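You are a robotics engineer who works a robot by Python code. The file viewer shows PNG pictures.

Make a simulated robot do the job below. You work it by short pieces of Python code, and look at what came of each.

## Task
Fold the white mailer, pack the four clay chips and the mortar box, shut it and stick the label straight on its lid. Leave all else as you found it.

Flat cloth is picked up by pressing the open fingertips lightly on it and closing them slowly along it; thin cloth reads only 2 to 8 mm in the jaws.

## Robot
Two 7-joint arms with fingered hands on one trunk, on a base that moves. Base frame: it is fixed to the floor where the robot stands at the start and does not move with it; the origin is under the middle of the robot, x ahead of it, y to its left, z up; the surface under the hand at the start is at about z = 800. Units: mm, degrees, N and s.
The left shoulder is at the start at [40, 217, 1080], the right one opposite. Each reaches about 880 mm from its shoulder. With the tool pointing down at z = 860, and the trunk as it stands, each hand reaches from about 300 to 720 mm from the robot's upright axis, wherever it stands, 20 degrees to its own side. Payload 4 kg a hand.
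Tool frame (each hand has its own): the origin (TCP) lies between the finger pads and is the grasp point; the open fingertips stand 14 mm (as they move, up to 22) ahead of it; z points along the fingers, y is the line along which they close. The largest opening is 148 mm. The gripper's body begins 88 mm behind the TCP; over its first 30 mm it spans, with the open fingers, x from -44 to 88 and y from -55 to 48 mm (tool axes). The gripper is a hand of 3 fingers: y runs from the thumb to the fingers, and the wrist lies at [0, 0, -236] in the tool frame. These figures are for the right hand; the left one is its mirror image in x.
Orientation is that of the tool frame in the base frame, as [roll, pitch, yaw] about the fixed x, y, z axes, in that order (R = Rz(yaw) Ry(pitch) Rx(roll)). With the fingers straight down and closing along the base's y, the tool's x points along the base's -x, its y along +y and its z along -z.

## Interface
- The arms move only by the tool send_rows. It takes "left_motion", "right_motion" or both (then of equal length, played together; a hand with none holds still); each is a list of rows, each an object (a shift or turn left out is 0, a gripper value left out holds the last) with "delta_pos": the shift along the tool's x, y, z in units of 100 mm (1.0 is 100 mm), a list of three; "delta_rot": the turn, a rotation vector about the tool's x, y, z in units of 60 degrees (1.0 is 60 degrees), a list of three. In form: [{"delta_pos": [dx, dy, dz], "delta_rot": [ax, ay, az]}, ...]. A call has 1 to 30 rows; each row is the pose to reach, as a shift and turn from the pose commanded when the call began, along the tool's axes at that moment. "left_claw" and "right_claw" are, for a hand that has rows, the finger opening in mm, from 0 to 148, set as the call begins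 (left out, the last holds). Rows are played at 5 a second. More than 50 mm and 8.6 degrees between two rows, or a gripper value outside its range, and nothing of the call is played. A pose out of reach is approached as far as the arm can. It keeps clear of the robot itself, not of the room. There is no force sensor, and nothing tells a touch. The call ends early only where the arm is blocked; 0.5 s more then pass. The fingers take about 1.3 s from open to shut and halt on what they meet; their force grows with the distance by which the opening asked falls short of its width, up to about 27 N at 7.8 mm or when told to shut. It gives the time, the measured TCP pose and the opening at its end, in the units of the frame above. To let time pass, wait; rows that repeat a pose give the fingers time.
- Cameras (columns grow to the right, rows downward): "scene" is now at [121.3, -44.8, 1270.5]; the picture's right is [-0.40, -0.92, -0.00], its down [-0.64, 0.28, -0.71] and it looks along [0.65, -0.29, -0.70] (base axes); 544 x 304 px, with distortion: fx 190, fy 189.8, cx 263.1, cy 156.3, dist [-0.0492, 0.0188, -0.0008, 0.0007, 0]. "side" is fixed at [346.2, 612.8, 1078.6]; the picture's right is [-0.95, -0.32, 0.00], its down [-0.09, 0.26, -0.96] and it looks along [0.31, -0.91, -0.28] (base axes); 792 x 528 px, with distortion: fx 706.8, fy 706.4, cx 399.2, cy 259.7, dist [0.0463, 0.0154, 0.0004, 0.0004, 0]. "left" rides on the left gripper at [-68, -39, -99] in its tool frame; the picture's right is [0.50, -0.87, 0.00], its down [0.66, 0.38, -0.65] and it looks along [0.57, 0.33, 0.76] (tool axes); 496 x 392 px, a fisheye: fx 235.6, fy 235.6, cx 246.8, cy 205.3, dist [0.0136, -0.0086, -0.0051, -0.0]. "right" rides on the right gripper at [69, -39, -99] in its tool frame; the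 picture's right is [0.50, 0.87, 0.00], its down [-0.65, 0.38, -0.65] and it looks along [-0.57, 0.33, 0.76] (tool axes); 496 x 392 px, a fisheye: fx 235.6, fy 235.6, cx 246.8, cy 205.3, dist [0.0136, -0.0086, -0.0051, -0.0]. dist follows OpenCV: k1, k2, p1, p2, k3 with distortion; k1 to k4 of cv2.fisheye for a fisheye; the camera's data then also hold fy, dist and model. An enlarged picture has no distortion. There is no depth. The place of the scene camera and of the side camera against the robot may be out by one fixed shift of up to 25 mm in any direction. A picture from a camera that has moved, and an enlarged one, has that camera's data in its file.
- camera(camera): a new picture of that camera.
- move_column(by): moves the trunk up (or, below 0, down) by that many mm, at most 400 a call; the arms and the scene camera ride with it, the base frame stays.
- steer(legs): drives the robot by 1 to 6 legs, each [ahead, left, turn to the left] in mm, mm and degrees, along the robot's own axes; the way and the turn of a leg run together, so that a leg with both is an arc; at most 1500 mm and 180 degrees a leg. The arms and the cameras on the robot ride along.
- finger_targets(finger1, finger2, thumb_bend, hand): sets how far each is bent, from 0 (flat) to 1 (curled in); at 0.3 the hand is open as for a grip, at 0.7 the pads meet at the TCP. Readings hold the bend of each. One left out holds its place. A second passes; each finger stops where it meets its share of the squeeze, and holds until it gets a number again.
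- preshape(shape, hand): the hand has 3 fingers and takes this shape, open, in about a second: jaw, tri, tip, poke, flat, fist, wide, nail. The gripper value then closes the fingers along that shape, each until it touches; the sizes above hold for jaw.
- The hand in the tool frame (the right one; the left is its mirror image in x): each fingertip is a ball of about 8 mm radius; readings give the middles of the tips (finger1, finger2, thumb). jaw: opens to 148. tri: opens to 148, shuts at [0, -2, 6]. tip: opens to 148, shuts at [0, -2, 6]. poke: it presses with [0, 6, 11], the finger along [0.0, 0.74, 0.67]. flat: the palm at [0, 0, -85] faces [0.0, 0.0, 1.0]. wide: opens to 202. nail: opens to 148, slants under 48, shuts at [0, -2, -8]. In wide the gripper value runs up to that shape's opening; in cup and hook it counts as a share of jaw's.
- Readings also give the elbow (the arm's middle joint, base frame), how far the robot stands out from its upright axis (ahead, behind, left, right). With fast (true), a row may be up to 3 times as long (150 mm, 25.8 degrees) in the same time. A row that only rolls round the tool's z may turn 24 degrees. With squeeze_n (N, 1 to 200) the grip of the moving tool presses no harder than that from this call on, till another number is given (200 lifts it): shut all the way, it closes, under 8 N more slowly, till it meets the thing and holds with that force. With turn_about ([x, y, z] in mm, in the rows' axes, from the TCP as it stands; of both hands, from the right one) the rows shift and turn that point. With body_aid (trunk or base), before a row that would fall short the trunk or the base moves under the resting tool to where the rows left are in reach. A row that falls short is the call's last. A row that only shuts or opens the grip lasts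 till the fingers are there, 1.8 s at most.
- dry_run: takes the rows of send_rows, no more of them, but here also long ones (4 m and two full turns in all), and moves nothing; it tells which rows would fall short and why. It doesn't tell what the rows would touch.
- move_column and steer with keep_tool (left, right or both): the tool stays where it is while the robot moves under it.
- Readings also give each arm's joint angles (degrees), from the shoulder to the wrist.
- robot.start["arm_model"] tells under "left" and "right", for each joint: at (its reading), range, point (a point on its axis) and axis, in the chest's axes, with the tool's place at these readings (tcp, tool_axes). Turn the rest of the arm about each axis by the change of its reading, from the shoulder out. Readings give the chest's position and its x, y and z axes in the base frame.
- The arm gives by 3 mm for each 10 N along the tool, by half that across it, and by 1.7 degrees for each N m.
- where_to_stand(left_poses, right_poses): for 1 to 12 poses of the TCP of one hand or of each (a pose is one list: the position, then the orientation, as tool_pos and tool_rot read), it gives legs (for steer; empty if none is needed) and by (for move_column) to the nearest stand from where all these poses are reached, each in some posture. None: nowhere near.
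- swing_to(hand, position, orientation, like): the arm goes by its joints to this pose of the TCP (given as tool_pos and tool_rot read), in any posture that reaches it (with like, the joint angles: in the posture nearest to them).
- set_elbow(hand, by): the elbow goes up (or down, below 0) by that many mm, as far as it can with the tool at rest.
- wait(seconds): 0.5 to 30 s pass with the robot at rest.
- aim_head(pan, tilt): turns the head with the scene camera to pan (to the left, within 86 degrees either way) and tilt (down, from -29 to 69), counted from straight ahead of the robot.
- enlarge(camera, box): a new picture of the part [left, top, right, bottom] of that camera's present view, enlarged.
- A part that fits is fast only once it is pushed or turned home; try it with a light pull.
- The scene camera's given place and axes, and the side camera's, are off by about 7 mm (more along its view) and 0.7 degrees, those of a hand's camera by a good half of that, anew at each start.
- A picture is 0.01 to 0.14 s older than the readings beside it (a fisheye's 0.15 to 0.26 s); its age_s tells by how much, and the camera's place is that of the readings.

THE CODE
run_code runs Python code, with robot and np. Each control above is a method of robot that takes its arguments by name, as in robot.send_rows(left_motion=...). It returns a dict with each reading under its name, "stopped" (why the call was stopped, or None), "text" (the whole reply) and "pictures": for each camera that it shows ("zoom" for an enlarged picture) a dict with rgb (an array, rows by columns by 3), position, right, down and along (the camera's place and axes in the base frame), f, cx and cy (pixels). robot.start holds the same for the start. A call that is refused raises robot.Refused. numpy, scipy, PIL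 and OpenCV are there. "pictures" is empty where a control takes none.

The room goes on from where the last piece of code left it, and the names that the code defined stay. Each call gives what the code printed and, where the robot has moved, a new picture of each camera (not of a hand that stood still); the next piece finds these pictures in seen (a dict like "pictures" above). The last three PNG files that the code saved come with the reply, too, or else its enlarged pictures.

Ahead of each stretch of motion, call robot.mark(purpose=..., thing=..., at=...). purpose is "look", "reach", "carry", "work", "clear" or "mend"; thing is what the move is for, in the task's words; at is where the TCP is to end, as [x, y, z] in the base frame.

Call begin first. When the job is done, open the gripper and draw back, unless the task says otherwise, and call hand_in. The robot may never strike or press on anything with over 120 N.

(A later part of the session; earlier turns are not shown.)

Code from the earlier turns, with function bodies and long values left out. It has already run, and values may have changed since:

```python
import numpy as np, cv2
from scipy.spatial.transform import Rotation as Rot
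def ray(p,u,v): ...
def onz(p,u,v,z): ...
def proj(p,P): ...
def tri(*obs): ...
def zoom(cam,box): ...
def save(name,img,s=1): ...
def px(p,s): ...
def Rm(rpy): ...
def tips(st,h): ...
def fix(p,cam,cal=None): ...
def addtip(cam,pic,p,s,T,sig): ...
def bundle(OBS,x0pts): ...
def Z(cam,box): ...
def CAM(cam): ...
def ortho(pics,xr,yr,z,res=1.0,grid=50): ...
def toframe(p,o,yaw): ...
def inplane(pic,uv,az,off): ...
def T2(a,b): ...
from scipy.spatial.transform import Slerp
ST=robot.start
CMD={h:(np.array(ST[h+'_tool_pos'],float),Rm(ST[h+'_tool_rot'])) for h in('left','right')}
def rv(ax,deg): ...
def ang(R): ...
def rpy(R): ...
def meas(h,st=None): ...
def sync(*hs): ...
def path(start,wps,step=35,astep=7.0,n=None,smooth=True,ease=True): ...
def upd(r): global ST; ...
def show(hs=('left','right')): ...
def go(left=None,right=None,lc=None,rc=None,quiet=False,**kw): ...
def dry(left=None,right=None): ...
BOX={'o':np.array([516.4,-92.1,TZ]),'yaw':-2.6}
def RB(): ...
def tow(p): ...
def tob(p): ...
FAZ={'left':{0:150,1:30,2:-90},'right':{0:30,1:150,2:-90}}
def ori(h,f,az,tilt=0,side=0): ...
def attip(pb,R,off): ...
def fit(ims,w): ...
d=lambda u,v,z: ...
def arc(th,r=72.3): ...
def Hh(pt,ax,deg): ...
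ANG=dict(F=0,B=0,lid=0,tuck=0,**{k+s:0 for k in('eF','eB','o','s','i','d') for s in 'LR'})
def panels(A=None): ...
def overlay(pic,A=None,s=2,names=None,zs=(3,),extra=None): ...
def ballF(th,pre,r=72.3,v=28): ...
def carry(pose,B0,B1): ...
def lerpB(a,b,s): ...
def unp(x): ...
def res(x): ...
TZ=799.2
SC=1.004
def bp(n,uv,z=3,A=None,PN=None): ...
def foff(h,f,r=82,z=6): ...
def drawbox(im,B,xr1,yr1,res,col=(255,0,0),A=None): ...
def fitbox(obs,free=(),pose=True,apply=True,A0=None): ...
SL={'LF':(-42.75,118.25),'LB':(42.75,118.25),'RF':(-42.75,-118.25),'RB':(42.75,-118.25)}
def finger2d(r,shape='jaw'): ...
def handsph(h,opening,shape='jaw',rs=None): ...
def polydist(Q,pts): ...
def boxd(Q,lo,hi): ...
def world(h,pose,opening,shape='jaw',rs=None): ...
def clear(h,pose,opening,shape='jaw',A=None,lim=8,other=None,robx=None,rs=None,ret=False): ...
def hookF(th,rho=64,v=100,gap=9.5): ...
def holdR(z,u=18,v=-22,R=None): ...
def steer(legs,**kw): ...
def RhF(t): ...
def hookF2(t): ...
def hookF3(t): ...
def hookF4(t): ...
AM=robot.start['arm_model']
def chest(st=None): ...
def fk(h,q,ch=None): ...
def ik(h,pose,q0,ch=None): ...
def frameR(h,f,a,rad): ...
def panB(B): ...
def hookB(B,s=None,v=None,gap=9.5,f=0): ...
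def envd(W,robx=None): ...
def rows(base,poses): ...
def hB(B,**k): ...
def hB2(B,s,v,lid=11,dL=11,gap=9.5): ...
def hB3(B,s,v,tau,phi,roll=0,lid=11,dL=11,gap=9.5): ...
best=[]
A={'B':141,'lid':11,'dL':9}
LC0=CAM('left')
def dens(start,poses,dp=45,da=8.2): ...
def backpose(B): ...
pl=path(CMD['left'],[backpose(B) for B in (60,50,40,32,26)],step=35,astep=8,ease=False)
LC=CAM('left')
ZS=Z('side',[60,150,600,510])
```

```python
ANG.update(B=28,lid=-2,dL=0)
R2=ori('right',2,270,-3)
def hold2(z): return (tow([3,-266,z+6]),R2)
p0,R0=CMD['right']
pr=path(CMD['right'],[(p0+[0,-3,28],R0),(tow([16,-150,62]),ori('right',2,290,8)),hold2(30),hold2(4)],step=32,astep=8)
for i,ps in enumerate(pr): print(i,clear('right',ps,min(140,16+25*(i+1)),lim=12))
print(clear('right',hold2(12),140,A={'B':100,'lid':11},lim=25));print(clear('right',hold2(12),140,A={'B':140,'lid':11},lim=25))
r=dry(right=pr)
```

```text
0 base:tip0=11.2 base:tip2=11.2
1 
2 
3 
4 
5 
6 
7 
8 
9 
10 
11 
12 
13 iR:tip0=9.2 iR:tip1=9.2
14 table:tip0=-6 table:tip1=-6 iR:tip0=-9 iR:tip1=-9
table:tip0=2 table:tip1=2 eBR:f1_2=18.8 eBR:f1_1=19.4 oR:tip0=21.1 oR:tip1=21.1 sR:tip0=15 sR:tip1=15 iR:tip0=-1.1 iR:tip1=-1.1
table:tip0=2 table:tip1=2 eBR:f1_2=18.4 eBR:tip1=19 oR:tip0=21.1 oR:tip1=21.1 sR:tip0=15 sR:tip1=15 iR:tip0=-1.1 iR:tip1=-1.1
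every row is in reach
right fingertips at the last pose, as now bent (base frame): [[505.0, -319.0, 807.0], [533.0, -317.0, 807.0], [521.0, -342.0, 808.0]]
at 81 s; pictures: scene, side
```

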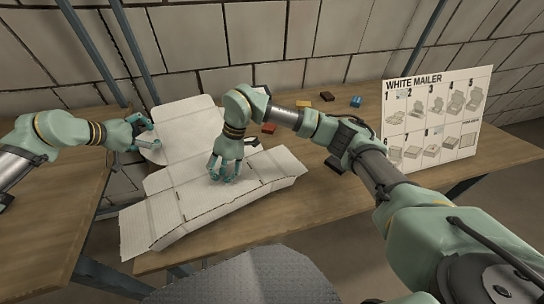

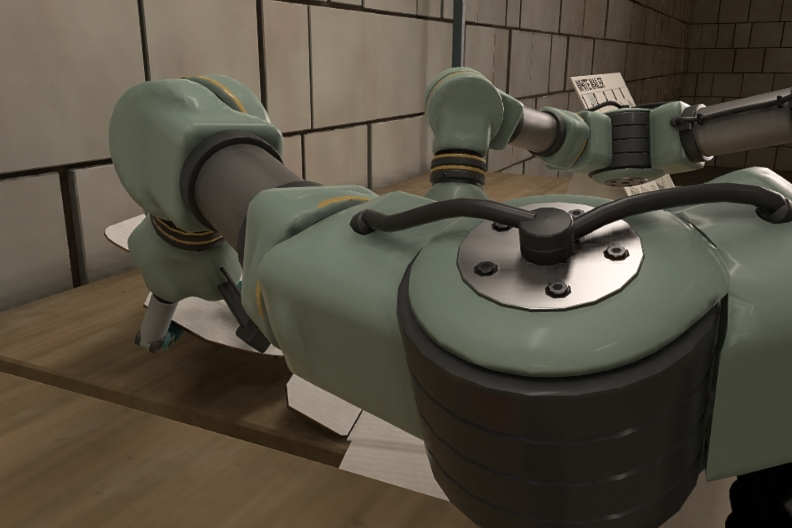

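```python
c1=Z('scene',[370,55,510,190]);c2=Z('side',[540,50,720,170]);save('a.png',c1,2.5);save('b.png',c2,1.5)
q=ST['right_joint angles']
for ps in pr[::3]+[pr[-1]]:
    q,e=ik('right',ps,q);p,R,pts=fk('right',q);print(q.round(),pts[3],pts[4],pts[5])
```

```text
[  71.   31.  -66.   93. -125.  107.   45.] [ 370.4 -377.2  988.4] [ 442.7 -319.3 1003. ] [ 542.6 -166.2 1050.8]
[  74.   32.  -66.   95. -128.  112.   56.] [ 370.9 -384.6 1004.7] [ 441.7 -325.9 1022.8] [ 537.2 -171.3 1074.8]
[  77.   38.  -68.   97. -132.  120.   69.] [ 356.3 -415.9 1023.6] [ 429.9 -360.8 1042.2] [ 532.8 -210.  1091.2]
[  79.   46.  -70.   97. -137.  125.   77.] [ 326.2 -457.8 1037.8] [ 406.3 -411.4 1053.1] [ 527.6 -272.1 1092.7]
[  77.   52.  -72.   97. -142.  125.   83.] [ 300.5 -483.3 1035.3] [ 384.9 -443.5 1045. ] [ 519.3 -313.8 1073.5]
[  73.   51.  -71.   97. -144.  122.   86.] [ 298.4 -481.8 1018.8] [ 383.1 -441.9 1023.6] [ 518.8 -312.  1044.6]
at 81 s; pictures: a.png, b.png
```

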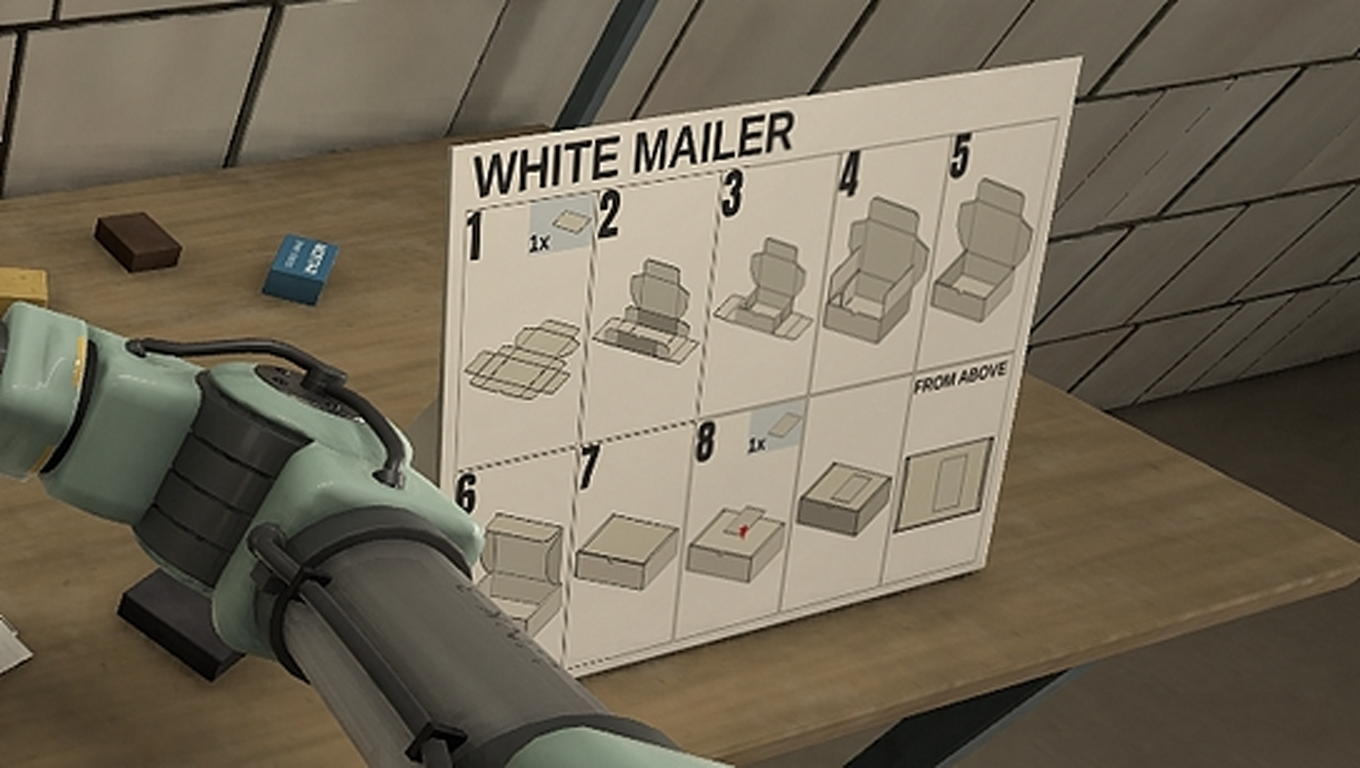

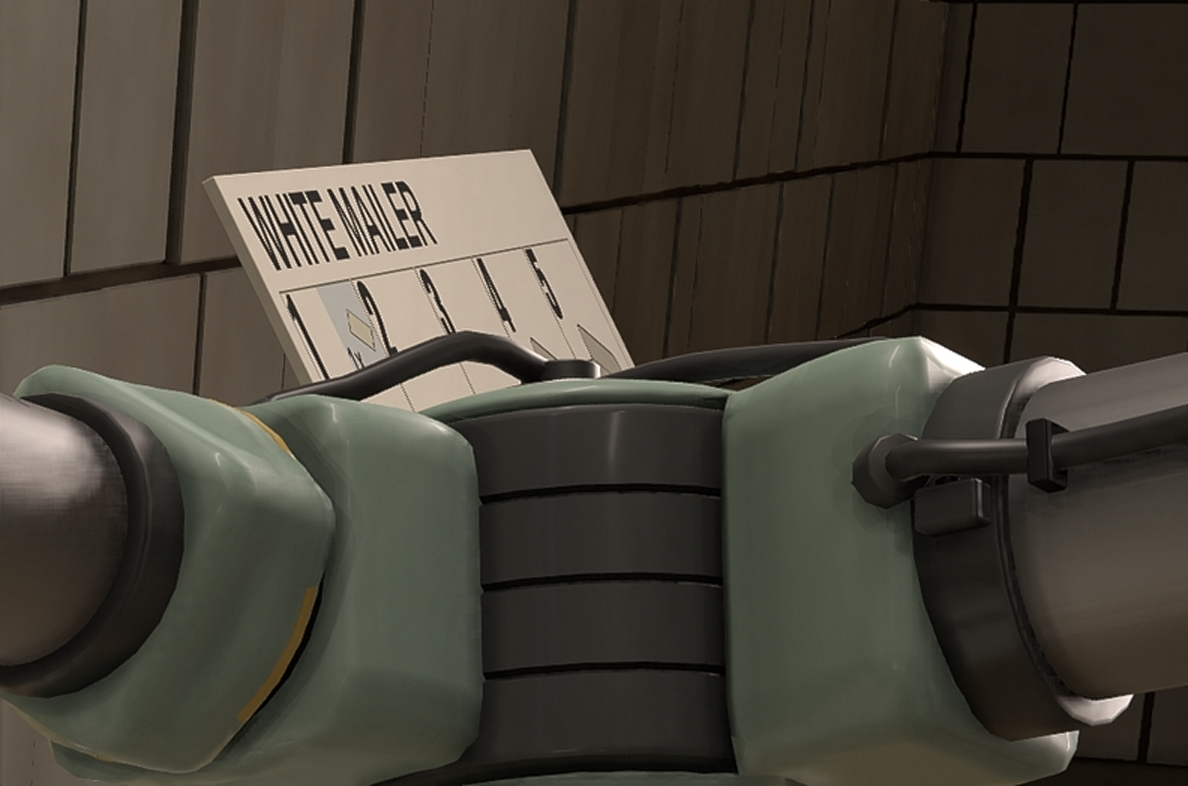

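```python
cTL,e1=tri((c1,*px((453,146),2.5)),(c2,*px((213,177),1.5)));cTR,e2=tri((c1,*px((1083,57),2.5)),(c2,*px((529,150),1.5)))
cBR=onz(c1,*px((986,568),2.5),TZ+3);cBL=cBR+cTL-cTR
print(cTL,e1,cTR,e2,cBR,cBL)
def cardd(W):
    ex=(cTR-cTL);Lx=np.linalg.norm(ex);ex=ex/Lx;ey=cBL-cTL;ey=ey-ex*(ey@ex);Ly=np.linalg.norm(ey);ey/=Ly;ez=np.cross(ex,ey)
    Q=(W-cTL)@np.stack([ex,ey,ez],1);d1=boxd(Q,[0,0,-3],[Lx,Ly,3])
    Rz=Rm([0,0,np.degrees(np.arctan2(ex[1],ex[0]))+90]);Q=(W-cBL)@Rz
    return np.minimum(d1,np.minimum(boxd(Q,[0,-Lx,-3],[190,0,3]),boxd(Q,[80,-Lx+80,0],[170,-80,150])))
def armsph(h,q,ch=None):
    p,R,pts=fk(h,q,ch);W=[];r=[]
    for a,b,ra,rb in((1,3,55,62),(3,4,62,55),(4,5,45,55)):
        for t in np.linspace(0,1,6): W.append(pts[a]*(1-t)+pts[b]*t);r.append(ra*(1-t)+rb*t)
    W.append(pts[3]);r.append(78)
    return np.array(W),np.array(r)
def armclear(h,q,ch=None):
    W,r=armsph(h,q,ch);D=envd(W);return {'card':round(float((cardd(W)-r).min())),'other':round(float((D['other']-r).min())),'table':round(float((D['table']-r).min()))}
q=ST['right_joint angles'];print(armclear('right',q),armclear('right',robot.start['right_joint angles'],chest(robot.start)))
for ps in pr[::3]+[pr[-1]]:
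    q,e=ik('right',ps,q);print(armclear('right',q))
print(armclear('left',ST['left_joint angles']))
```

```text
[ 463.9 -540.5 1063.9] [0.22032814935537337, 0.22032814935547992] [ 407.7 -956.3 1063.3] [0.005119913646288127, 0.005119913646427518] [ 259.6 -941.3  802.2] [ 315.8 -525.5  802.8]
{'card': 81, 'other': 387, 'table': 106} {'card': 169, 'other': 566, 'table': 224}
{'card': 82, 'other': 392, 'table': 111}
{'card': 78, 'other': 407, 'table': 127}
{'card': 60, 'other': 449, 'table': 146}
{'card': 51, 'other': 507, 'table': 161}
{'card': 53, 'other': 540, 'table': 158}
{'card': 48, 'other': 530, 'table': 142}
{'card': 738, 'other': 37, 'table': 204}
at 81 s; pictures: none, as the robot has not moved
```

```python
pr=path(CMD['right'],[(p0+[0,-3,28],R0),(tow([16,-150,62]),ori('right',2,290,8)),hold2(30),hold2(15)],step=32,astep=8)+[hold2(9),hold2(4)]
robot.mark(purpose='reach',thing='white mailer (hold the right side flap)',at=pr[-1][0].tolist())
go(right=pr,rc=140);print(ST['right_elbow'],armclear('right',ST['right_joint angles']))
ZT=Z('scene',[100,70,330,270]);save('a.png',overlay(ZT,s=2.5))
```

```text
t 85.1
right pos [ 519.7 -325.   818.5] err [-0.4 -0.6  9.3] aerr 0.5 open 140.3 q [75.7, 52.2, -73.2, 98.8, -142.1, 121.3, 86.7] 
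   tips(box) [[-66.2, -228.5, 10.6], [69.0, -227.5, 11.3], [3.2, -344.4, 17.0]]
[295.5, -488.6, 1028.5] {'card': 51, 'other': 534, 'table': 152}
at 85 s; pictures: scene, right, side, a.png
```

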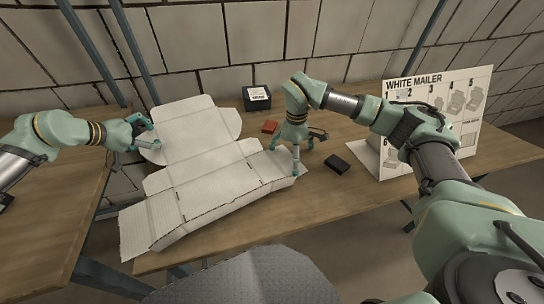

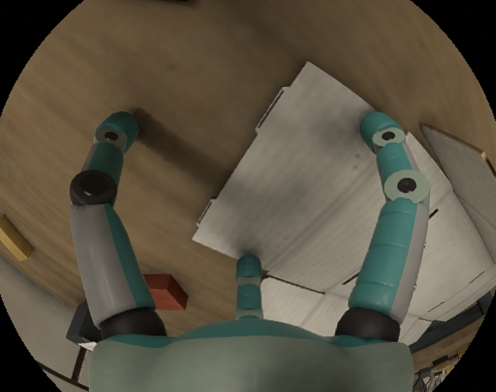

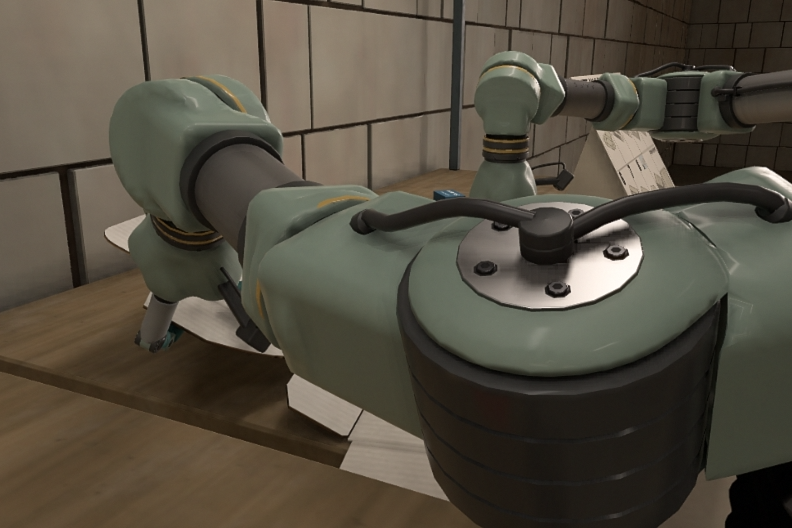

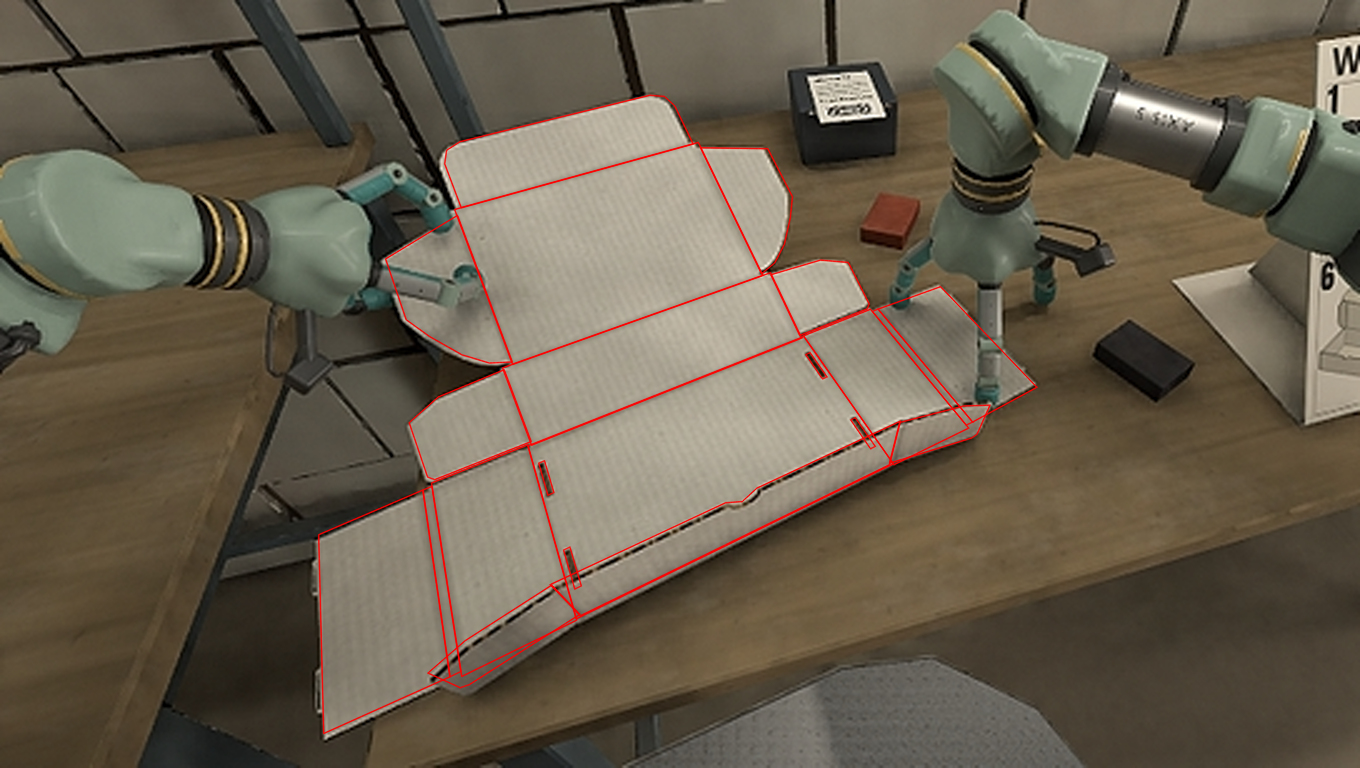

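```python
def st2(B):
    I=lambda ys:np.interp(B,[28,45,70,95,120,141],ys)
    return hB3(B,I([177,164,146,131,118,108]),I([161,159,154,148,143,139]),I([42,56,80,100,116,128]),I([92,68,55,52,54,58]),I([0,0,0,-5,-13,-20]),lid=I([0,5,9,9,8,7]),dL=I([0,5,9,8,7,6]))
Bs=[30,38,46,54,62,70,80,90,100,110,120,128,135,140]
q=ST['left_joint angles'];OR=world('right',meas('right'),140)
for B in Bs[::2]+[140]:
    ps=st2(B);q,e=ik('left',ps,q);print(B,round(e,1),armclear('left',q)['other'],clear('left',ps,47,'nail',{'B':B,'lid':np.interp(B,[28,45,70,141],[0,5,9,7]),'dL':np.interp(B,[28,45,70,141],[0,5,9,6])},lim=8))
pl=path(CMD['left'],[st2(B) for B in Bs],step=22,astep=7);print(len(pl));r=dry(pl)
if 'every row' in r['text']:
    robot.mark(purpose='work',thing='white mailer (crease the back wall)',at=pl[-1][0].tolist())
    go(pl);show(['right']);print(ST['left_elbow'])
    ZT=Z('scene',[100,70,330,270]);save('a.png',overlay(ZT,{'B':140,'lid':7,'dL':6},s=2.5))
    LC=CAM('left');save('b.png',overlay(LC,{'B':140,'lid':7,'dL':6},s=2.5))
```

```text
30 0.0 36 dL:tip2=0.2 dL:f2_2=2.8
46 0.0 45 dL:tip2=0.2 dL:f2_2=4.6
62 0.0 48 dL:tip2=0.2 dL:f2_2=5.9
80 0.0 56 dL:tip2=-0.2 dL:f2_2=6.1
100 0.0 62 dL:tip2=-0.5 dL:f2_2=5.7
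120 0.0 66 dL:tip2=-0.3 dL:f2_2=5.6
135 0.0 63 dL:tip2=-0 dL:f2_2=5.3
140 0.0 61 dL:tip2=0.1 dL:f2_2=5.2
24
every row is in reach
left fingertips at the last pose, as now bent (base frame): [[473.0, 119.0, 835.0], [426.0, 97.0, 850.0], [473.0, 79.0, 872.0]]
t 90.4
left pos [457.6  95.1 847.4] err [-2.9  1.4  0. ] aerr 0.6 open 47.6 q [66.5, 52.1, -70.0, 119.1, -105.7, 67.3, -16.7] 
   tips(box) [[0.5, 182.4, 36.8], [-48.4, 165.0, 51.3], [-3.8, 141.8, 72.3]]
right pos [ 519.2 -324.6  818.6] err [-0.9 -0.2  9.4] aerr 0.7 open 140.0 q [75.7, 52.2, -73.2, 98.2, -141.6, 121.3, 86.1] 
   tips(box) [[-64.8, -228.5, 12.3], [68.4, -226.9, 11.3], [2.9, -343.9, 16.6]]
[283.9, 485.5, 988.1]
at 90 s; pictures: scene, left, side, a.png, b.png
```

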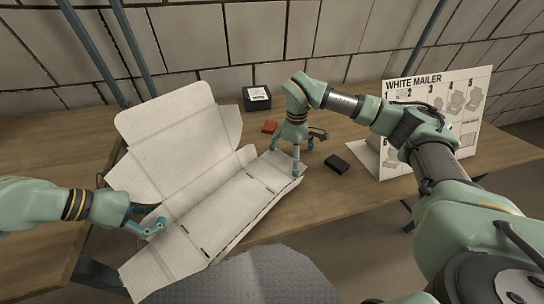

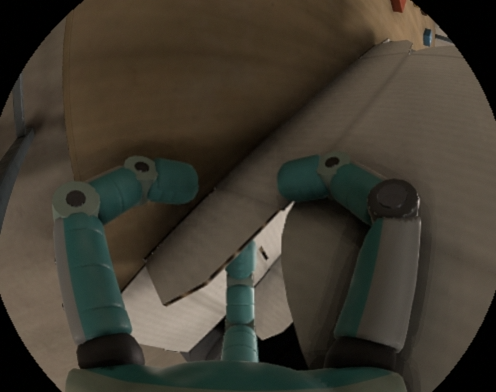

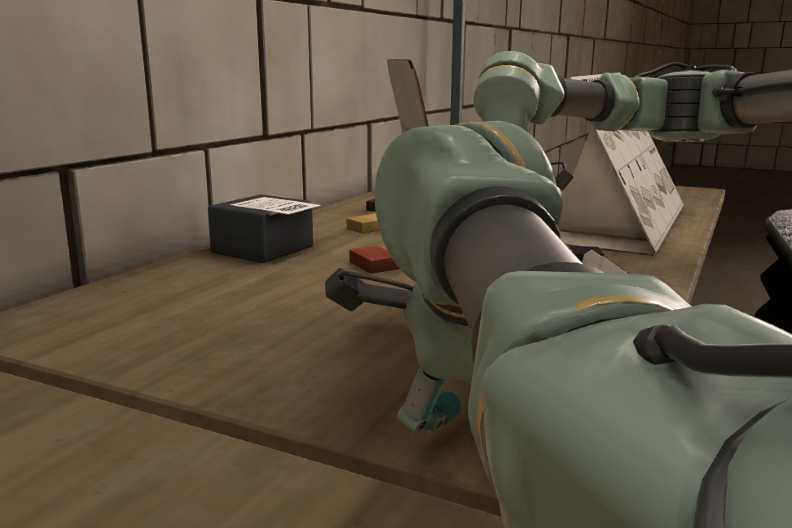

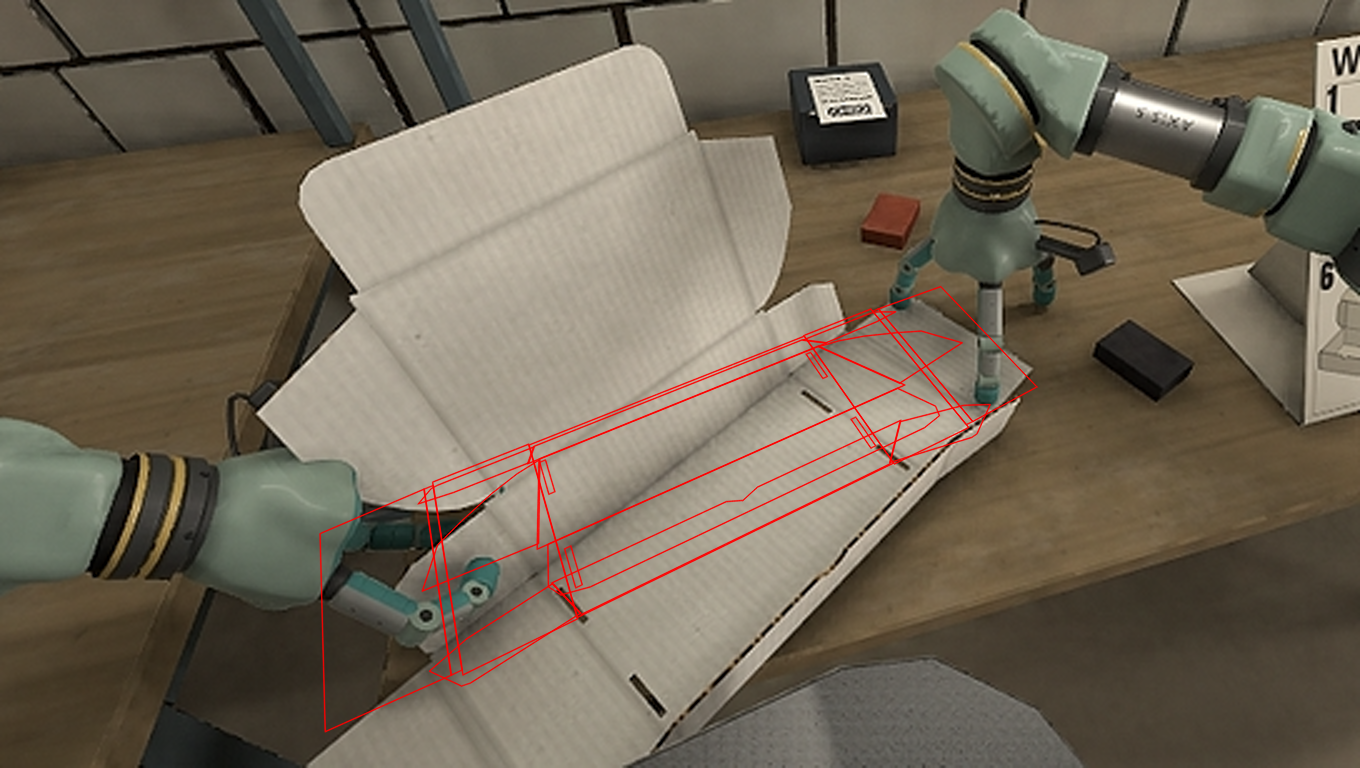

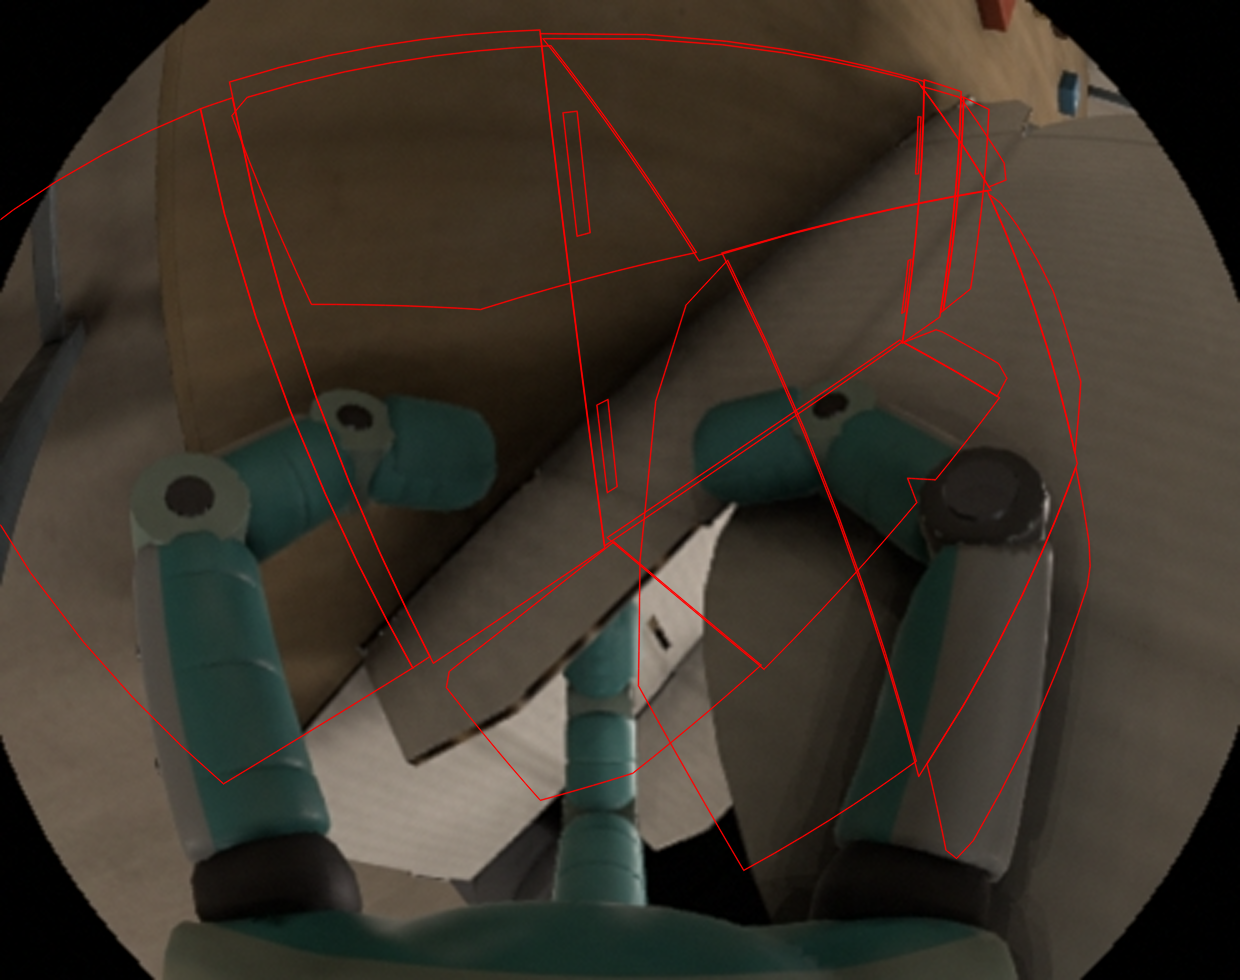

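```python
ZT=Z('scene',[100,70,330,304]);save('a.png',ZT,3)
RC=CAM('right');save('b.png',RC,2.5)
ZU=Z('scene',[105,190,260,304]);save('c.png',ZU,2.5)
```

```text
at 90 s; pictures: a.png, b.png, c.png
```

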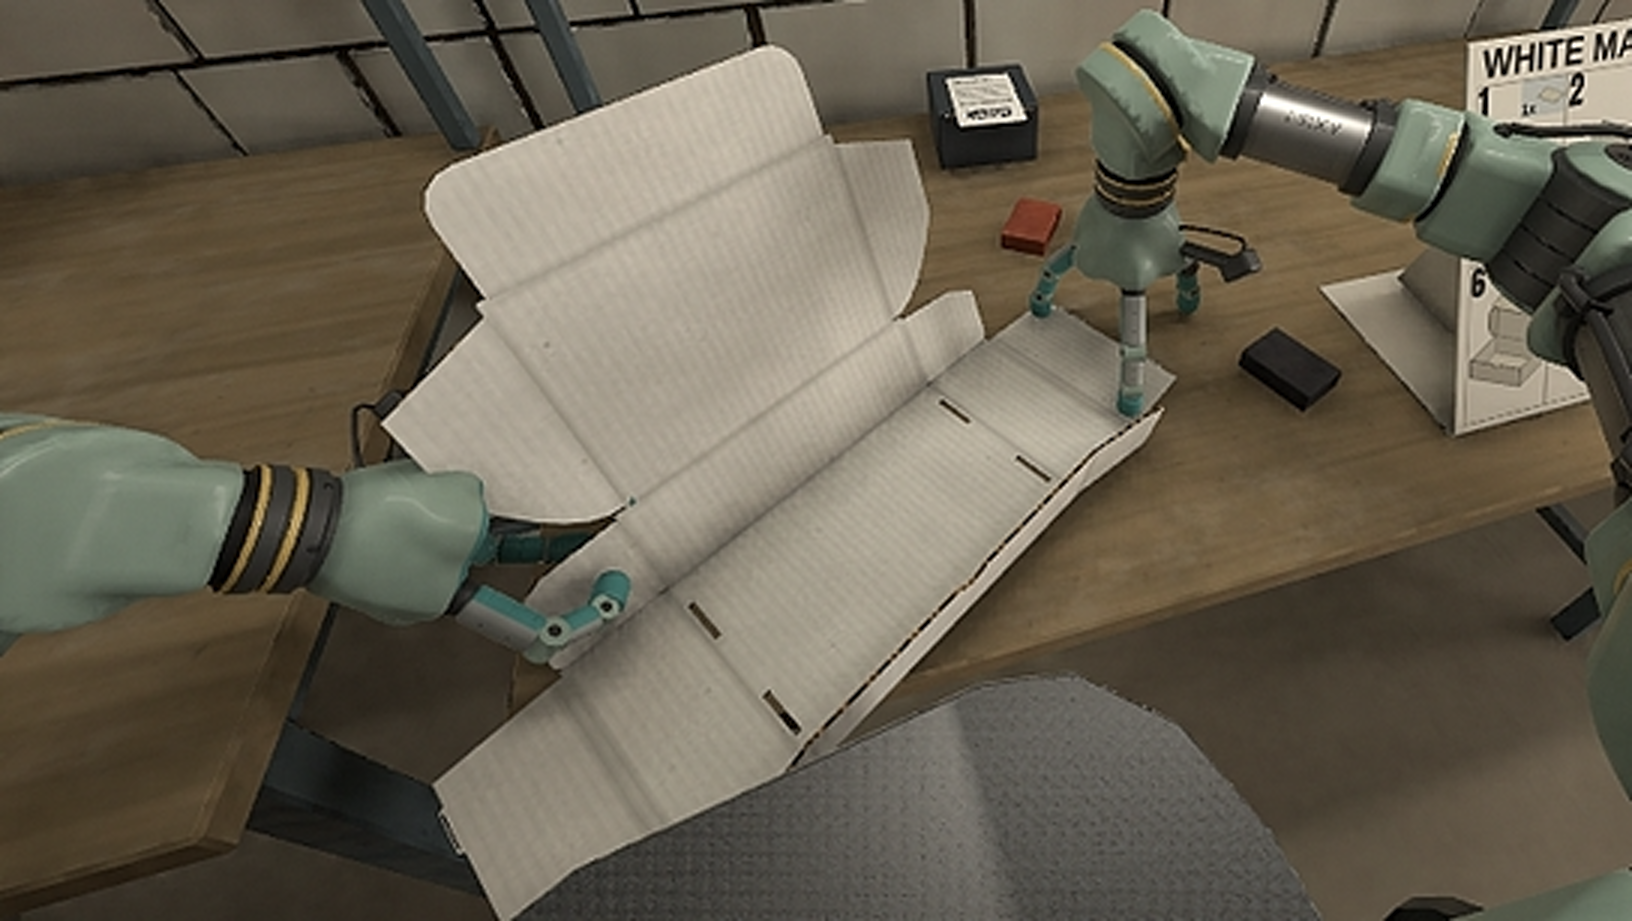

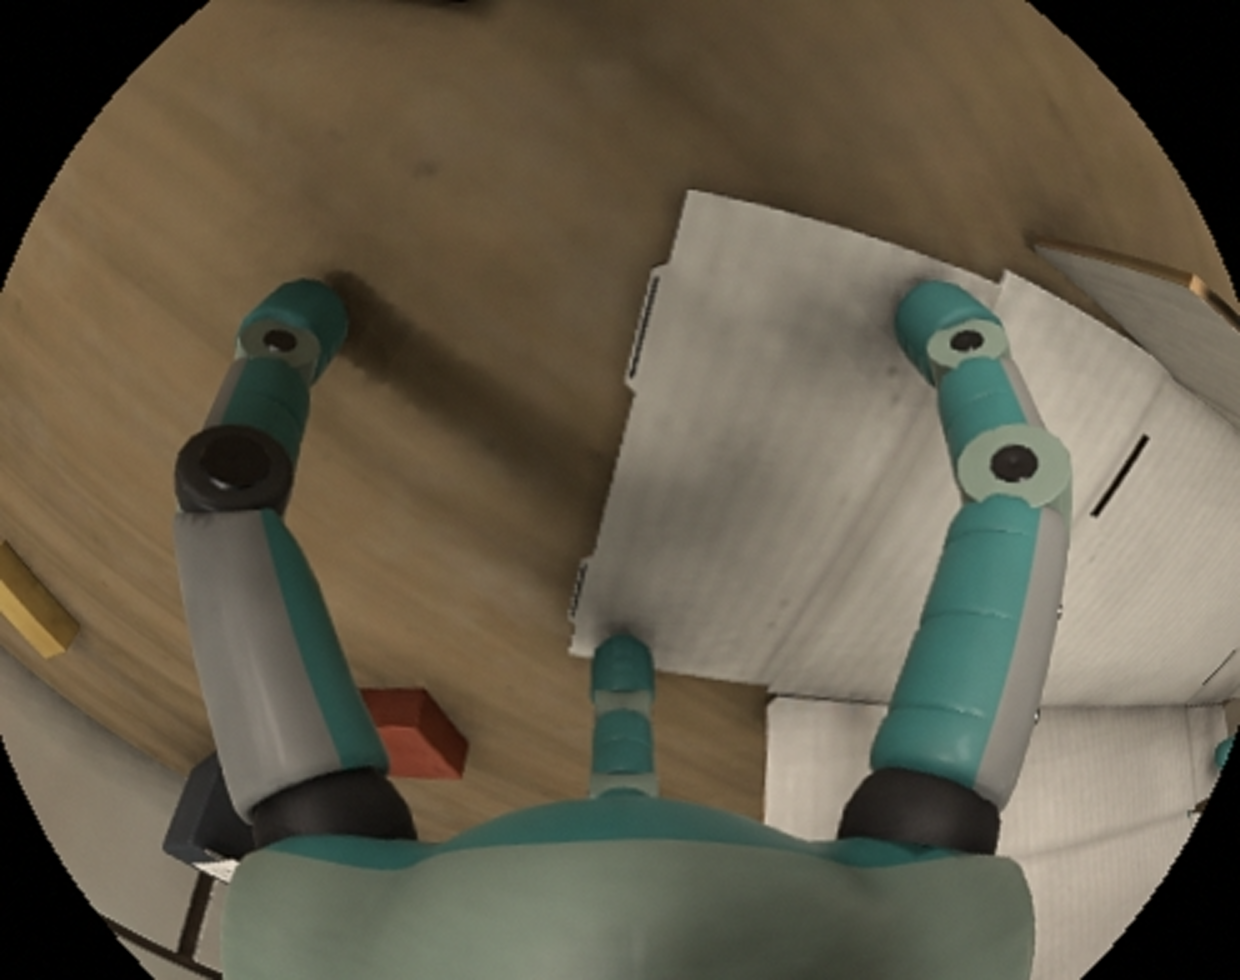

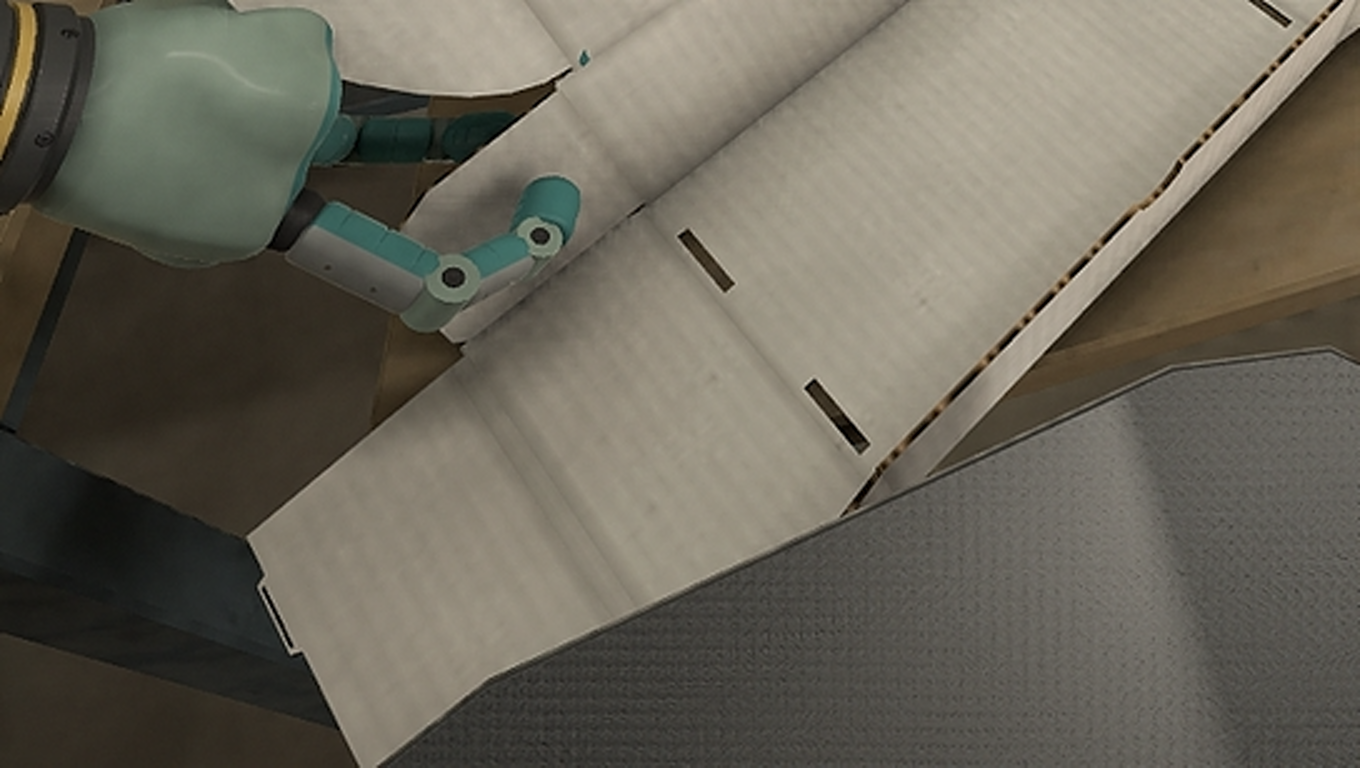

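```python
import inspect, time
BOX.update(o=np.array([415,-90,TZ]),yaw=27.)
ANG.update(B=70,lid=2,F=78)
obs=[(ZT,3,(704,620),'base',SL['LB'],3),(ZT,3,(782,712),'base',SL['LF'],3),(ZT,3,(955,411),'base',SL['RB'],3),(ZT,3,(1032,468),'base',SL['RF'],3),
(ZT,3,(434,786),'iL',(75.5,274.3),3),(ZT,3,(1176,377),'iR',(-75.5,-274.3),3),(ZT,3,(479,305),'lid',(309.5,114),3),(ZT,3,(830,137),'lid',(309.5,-114),3),
(ZT,3,(383,425),'dL',(281,177),3),(ZT,3,(910,141),'dR',(281,-177),3),(ZT,3,(971,292),'eBR',(135,-198),3),(ZT,3,(1164,409),'eFR',(-136,-198),3),
(ZU,2.5,(706,260),'base',SL['LB'],3),(ZU,2.5,(837,415),'base',SL['LF'],3),(ZU,2.5,(247,538),'iL',(75.5,274.3),3),
(RC,2.5,(689,191),'iR',(-75.5,-274.3),3),(RC,2.5,(570,652),'iR',(75.5,-274.3),3),(RC,2.5,(1120,476),'base',SL['RF'],3)]
fitbox(obs,free=['B','lid','F'])
S=Z('scene',[130,60,420,290]);print(S['rgb'].shape)
save('a.png',overlay(S,s=2.5),1)
D=Z('side',[150,100,792,528]);save('b.png',overlay(D,s=1.6),1)
S0=CAM('scene');save('c.png',S0['rgb'],2.5)
```

```text
fit [416.6 -68.2] yaw 24.65 {'B': np.float64(72.6), 'lid': np.float64(2.7), 'F': np.float64(77.2)} res mm [1.2 0.8 1.  0.7 1.1 0.2 4.1 1.4 1.  1.4 0.9 0.5 0.4 0.5 1.  0.9 2.  1.2]
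(307, 544, 3)
at 90 s; pictures: a.png, b.png, c.png
```

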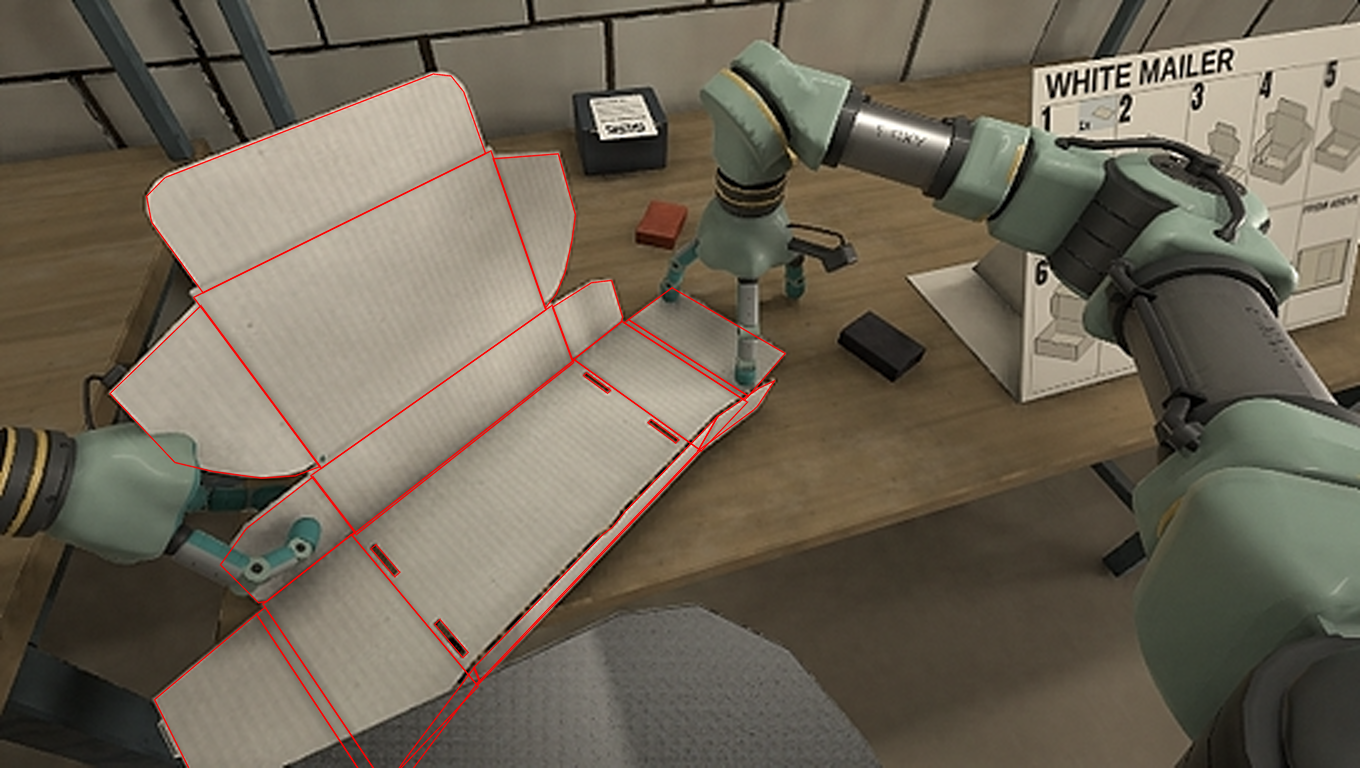

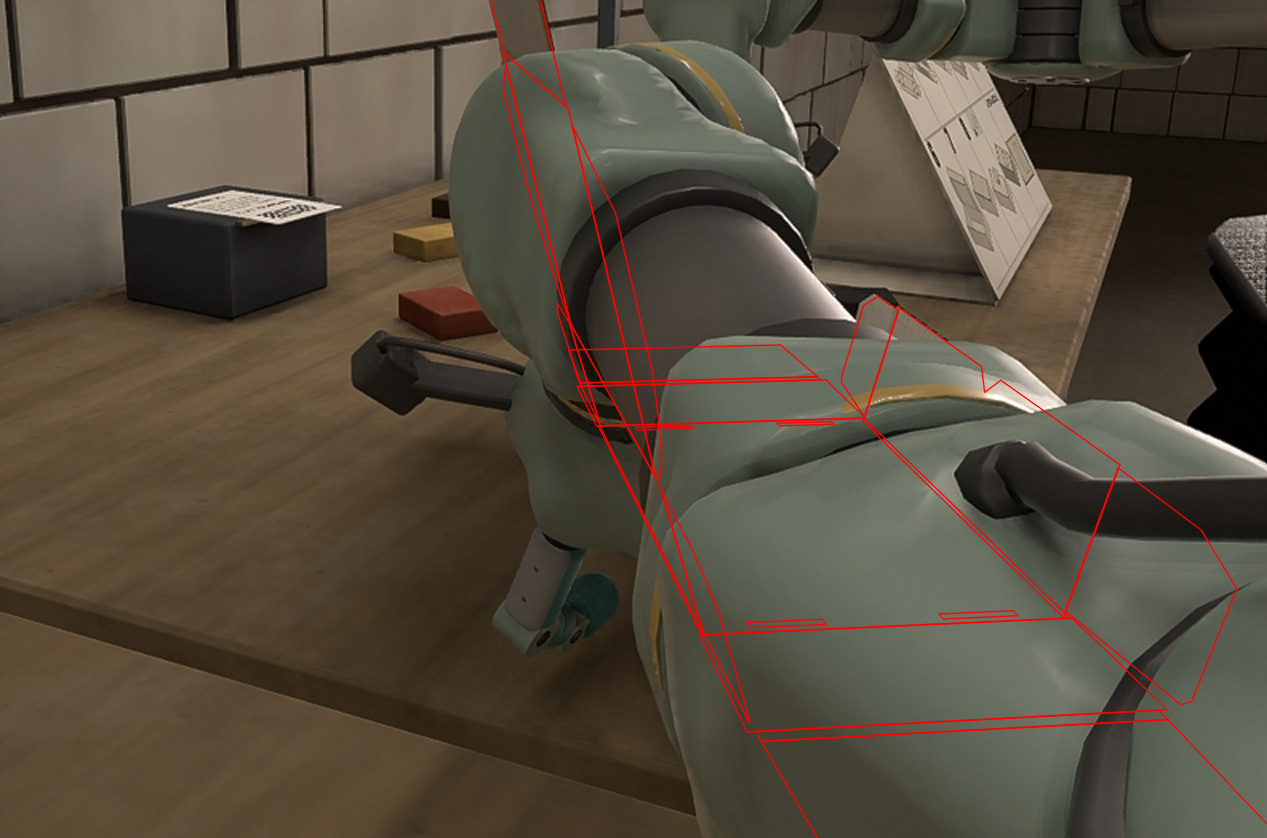

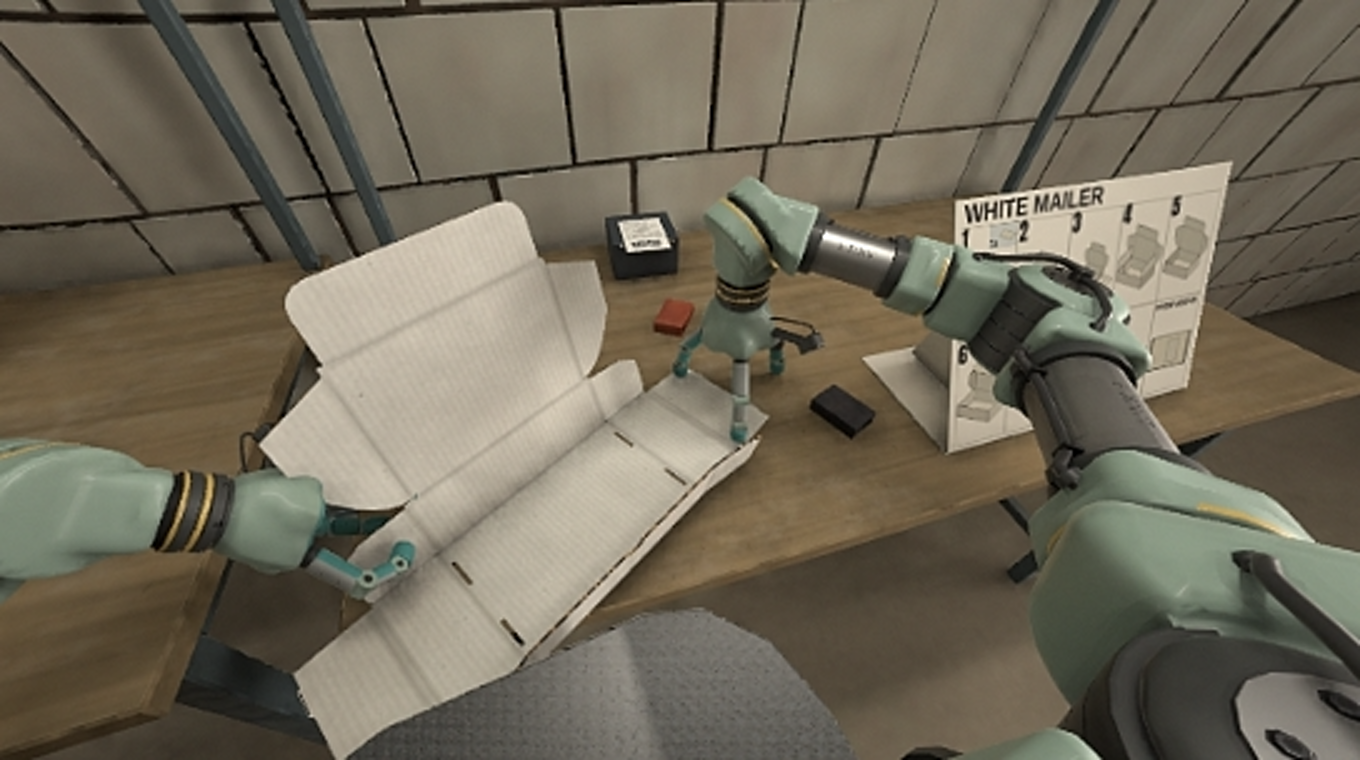

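```python
print(FAZ)
for h in ('left','right'):
    T=tips(ST,h);print(h,np.round(tob(np.array(T)),1))
    print(' tcp',np.round(tob(meas(h)[0]),1),' cmd',np.round(tob(CMD[h][0]),1),' z axis',np.round(RB().T@meas(h)[1][:,2],2))
PN=panels();T=PN['B'][0]
print('left tips in wall frame',np.round((tob(np.array(tips(ST,'left')))/SC-T[:3,3])@T[:3,:3],1))
```

```text
{'left': {0: 150, 1: 30, 2: -90}, 'right': {0: 30, 1: 150, 2: -90}}
left [[129.9 149.1  36.8]
 [ 78.  148.4  51.3]
 [112.7 112.   72.3]]
 tcp [105.4 131.3  48.2]  cmd [107.4 128.8  48.2]  z axis [-0.2 -0.7 -0.7]
right [[ -64.8 -218.6   12.3]
 [  61.7 -260.2   11.3]
 [ -38.1 -349.7   16.6]]
 tcp [ -13.7 -275.9   19.4]  cmd [ -12.8 -276.    10. ]  z axis [-0. -0. -1.]
left tips in wall frame [[129.1 148.5 -34.1]
 [127.3 147.8  19.5]
 [157.7 111.6  -7.2]]
at 90 s; pictures: none, as the robot has not moved
```

```python
print(AM['left']['range'])
for sh,r in (('jaw',82),('jaw',58),('jaw',35),('jaw',8),('nail',31.5)): print(sh,r,np.round(finger2d(r,sh),0).tolist())
print(chest(), ST.keys())
L=CAM('left');save('a.png',overlay(L,s=2),1)
Rr=CAM('right');save('b.png',overlay(Rr,s=2),1)
```

```text
[[-66.0, 170.0], [-23.0, 147.0], [-147.0, 147.0], [2.0, 144.0], [-164.0, 164.0], [-164.0, 164.0], [-172.0, 172.0]]
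jaw 82 [[36.0, -89.0], [66.0, -47.0], [78.0, -16.0], [82.0, 6.0]]
jaw 58 [[36.0, -89.0], [68.0, -49.0], [64.0, -16.0], [58.0, 6.0]]
jaw 35 [[36.0, -89.0], [60.0, -44.0], [48.0, -12.0], [35.0, 6.0]]
jaw 8 [[36.0, -89.0], [41.0, -38.0], [25.0, -9.0], [8.0, 6.0]]
nail 31.5 [[36.0, -89.0], [63.0, -46.0], [53.0, -14.0], [32.0, -8.0]]
(array([  17.9,    0.9, 1080.3]), array([[ 1.,  0.,  0.],
       [ 0.,  1.,  0.],
       [-0., -0.,  1.]])) dict_keys(['stopped', 'text', 't', 'left_tool_pos', 'left_tool_rot', 'left_opening', 'left_shape', 'left_bend', 'left_fingertips', 'left_joint angles', 'left_elbow', 'right_tool_pos', 'right_tool_rot', 'right_opening', 'right_shape', 'right_bend', 'right_fingertips', 'right_joint angles', 'right_elbow', 'trunk travel left (down, up)', 'robot x, y, heading', 'stands out', 'chest position', 'chest axes', 'head pan, tilt', 'pictures', 'arm_model', "left joints allow a turn about the tool's z of", "right joints allow a turn about the tool's z of"])
at 90 s; pictures: a.png, b.png
```

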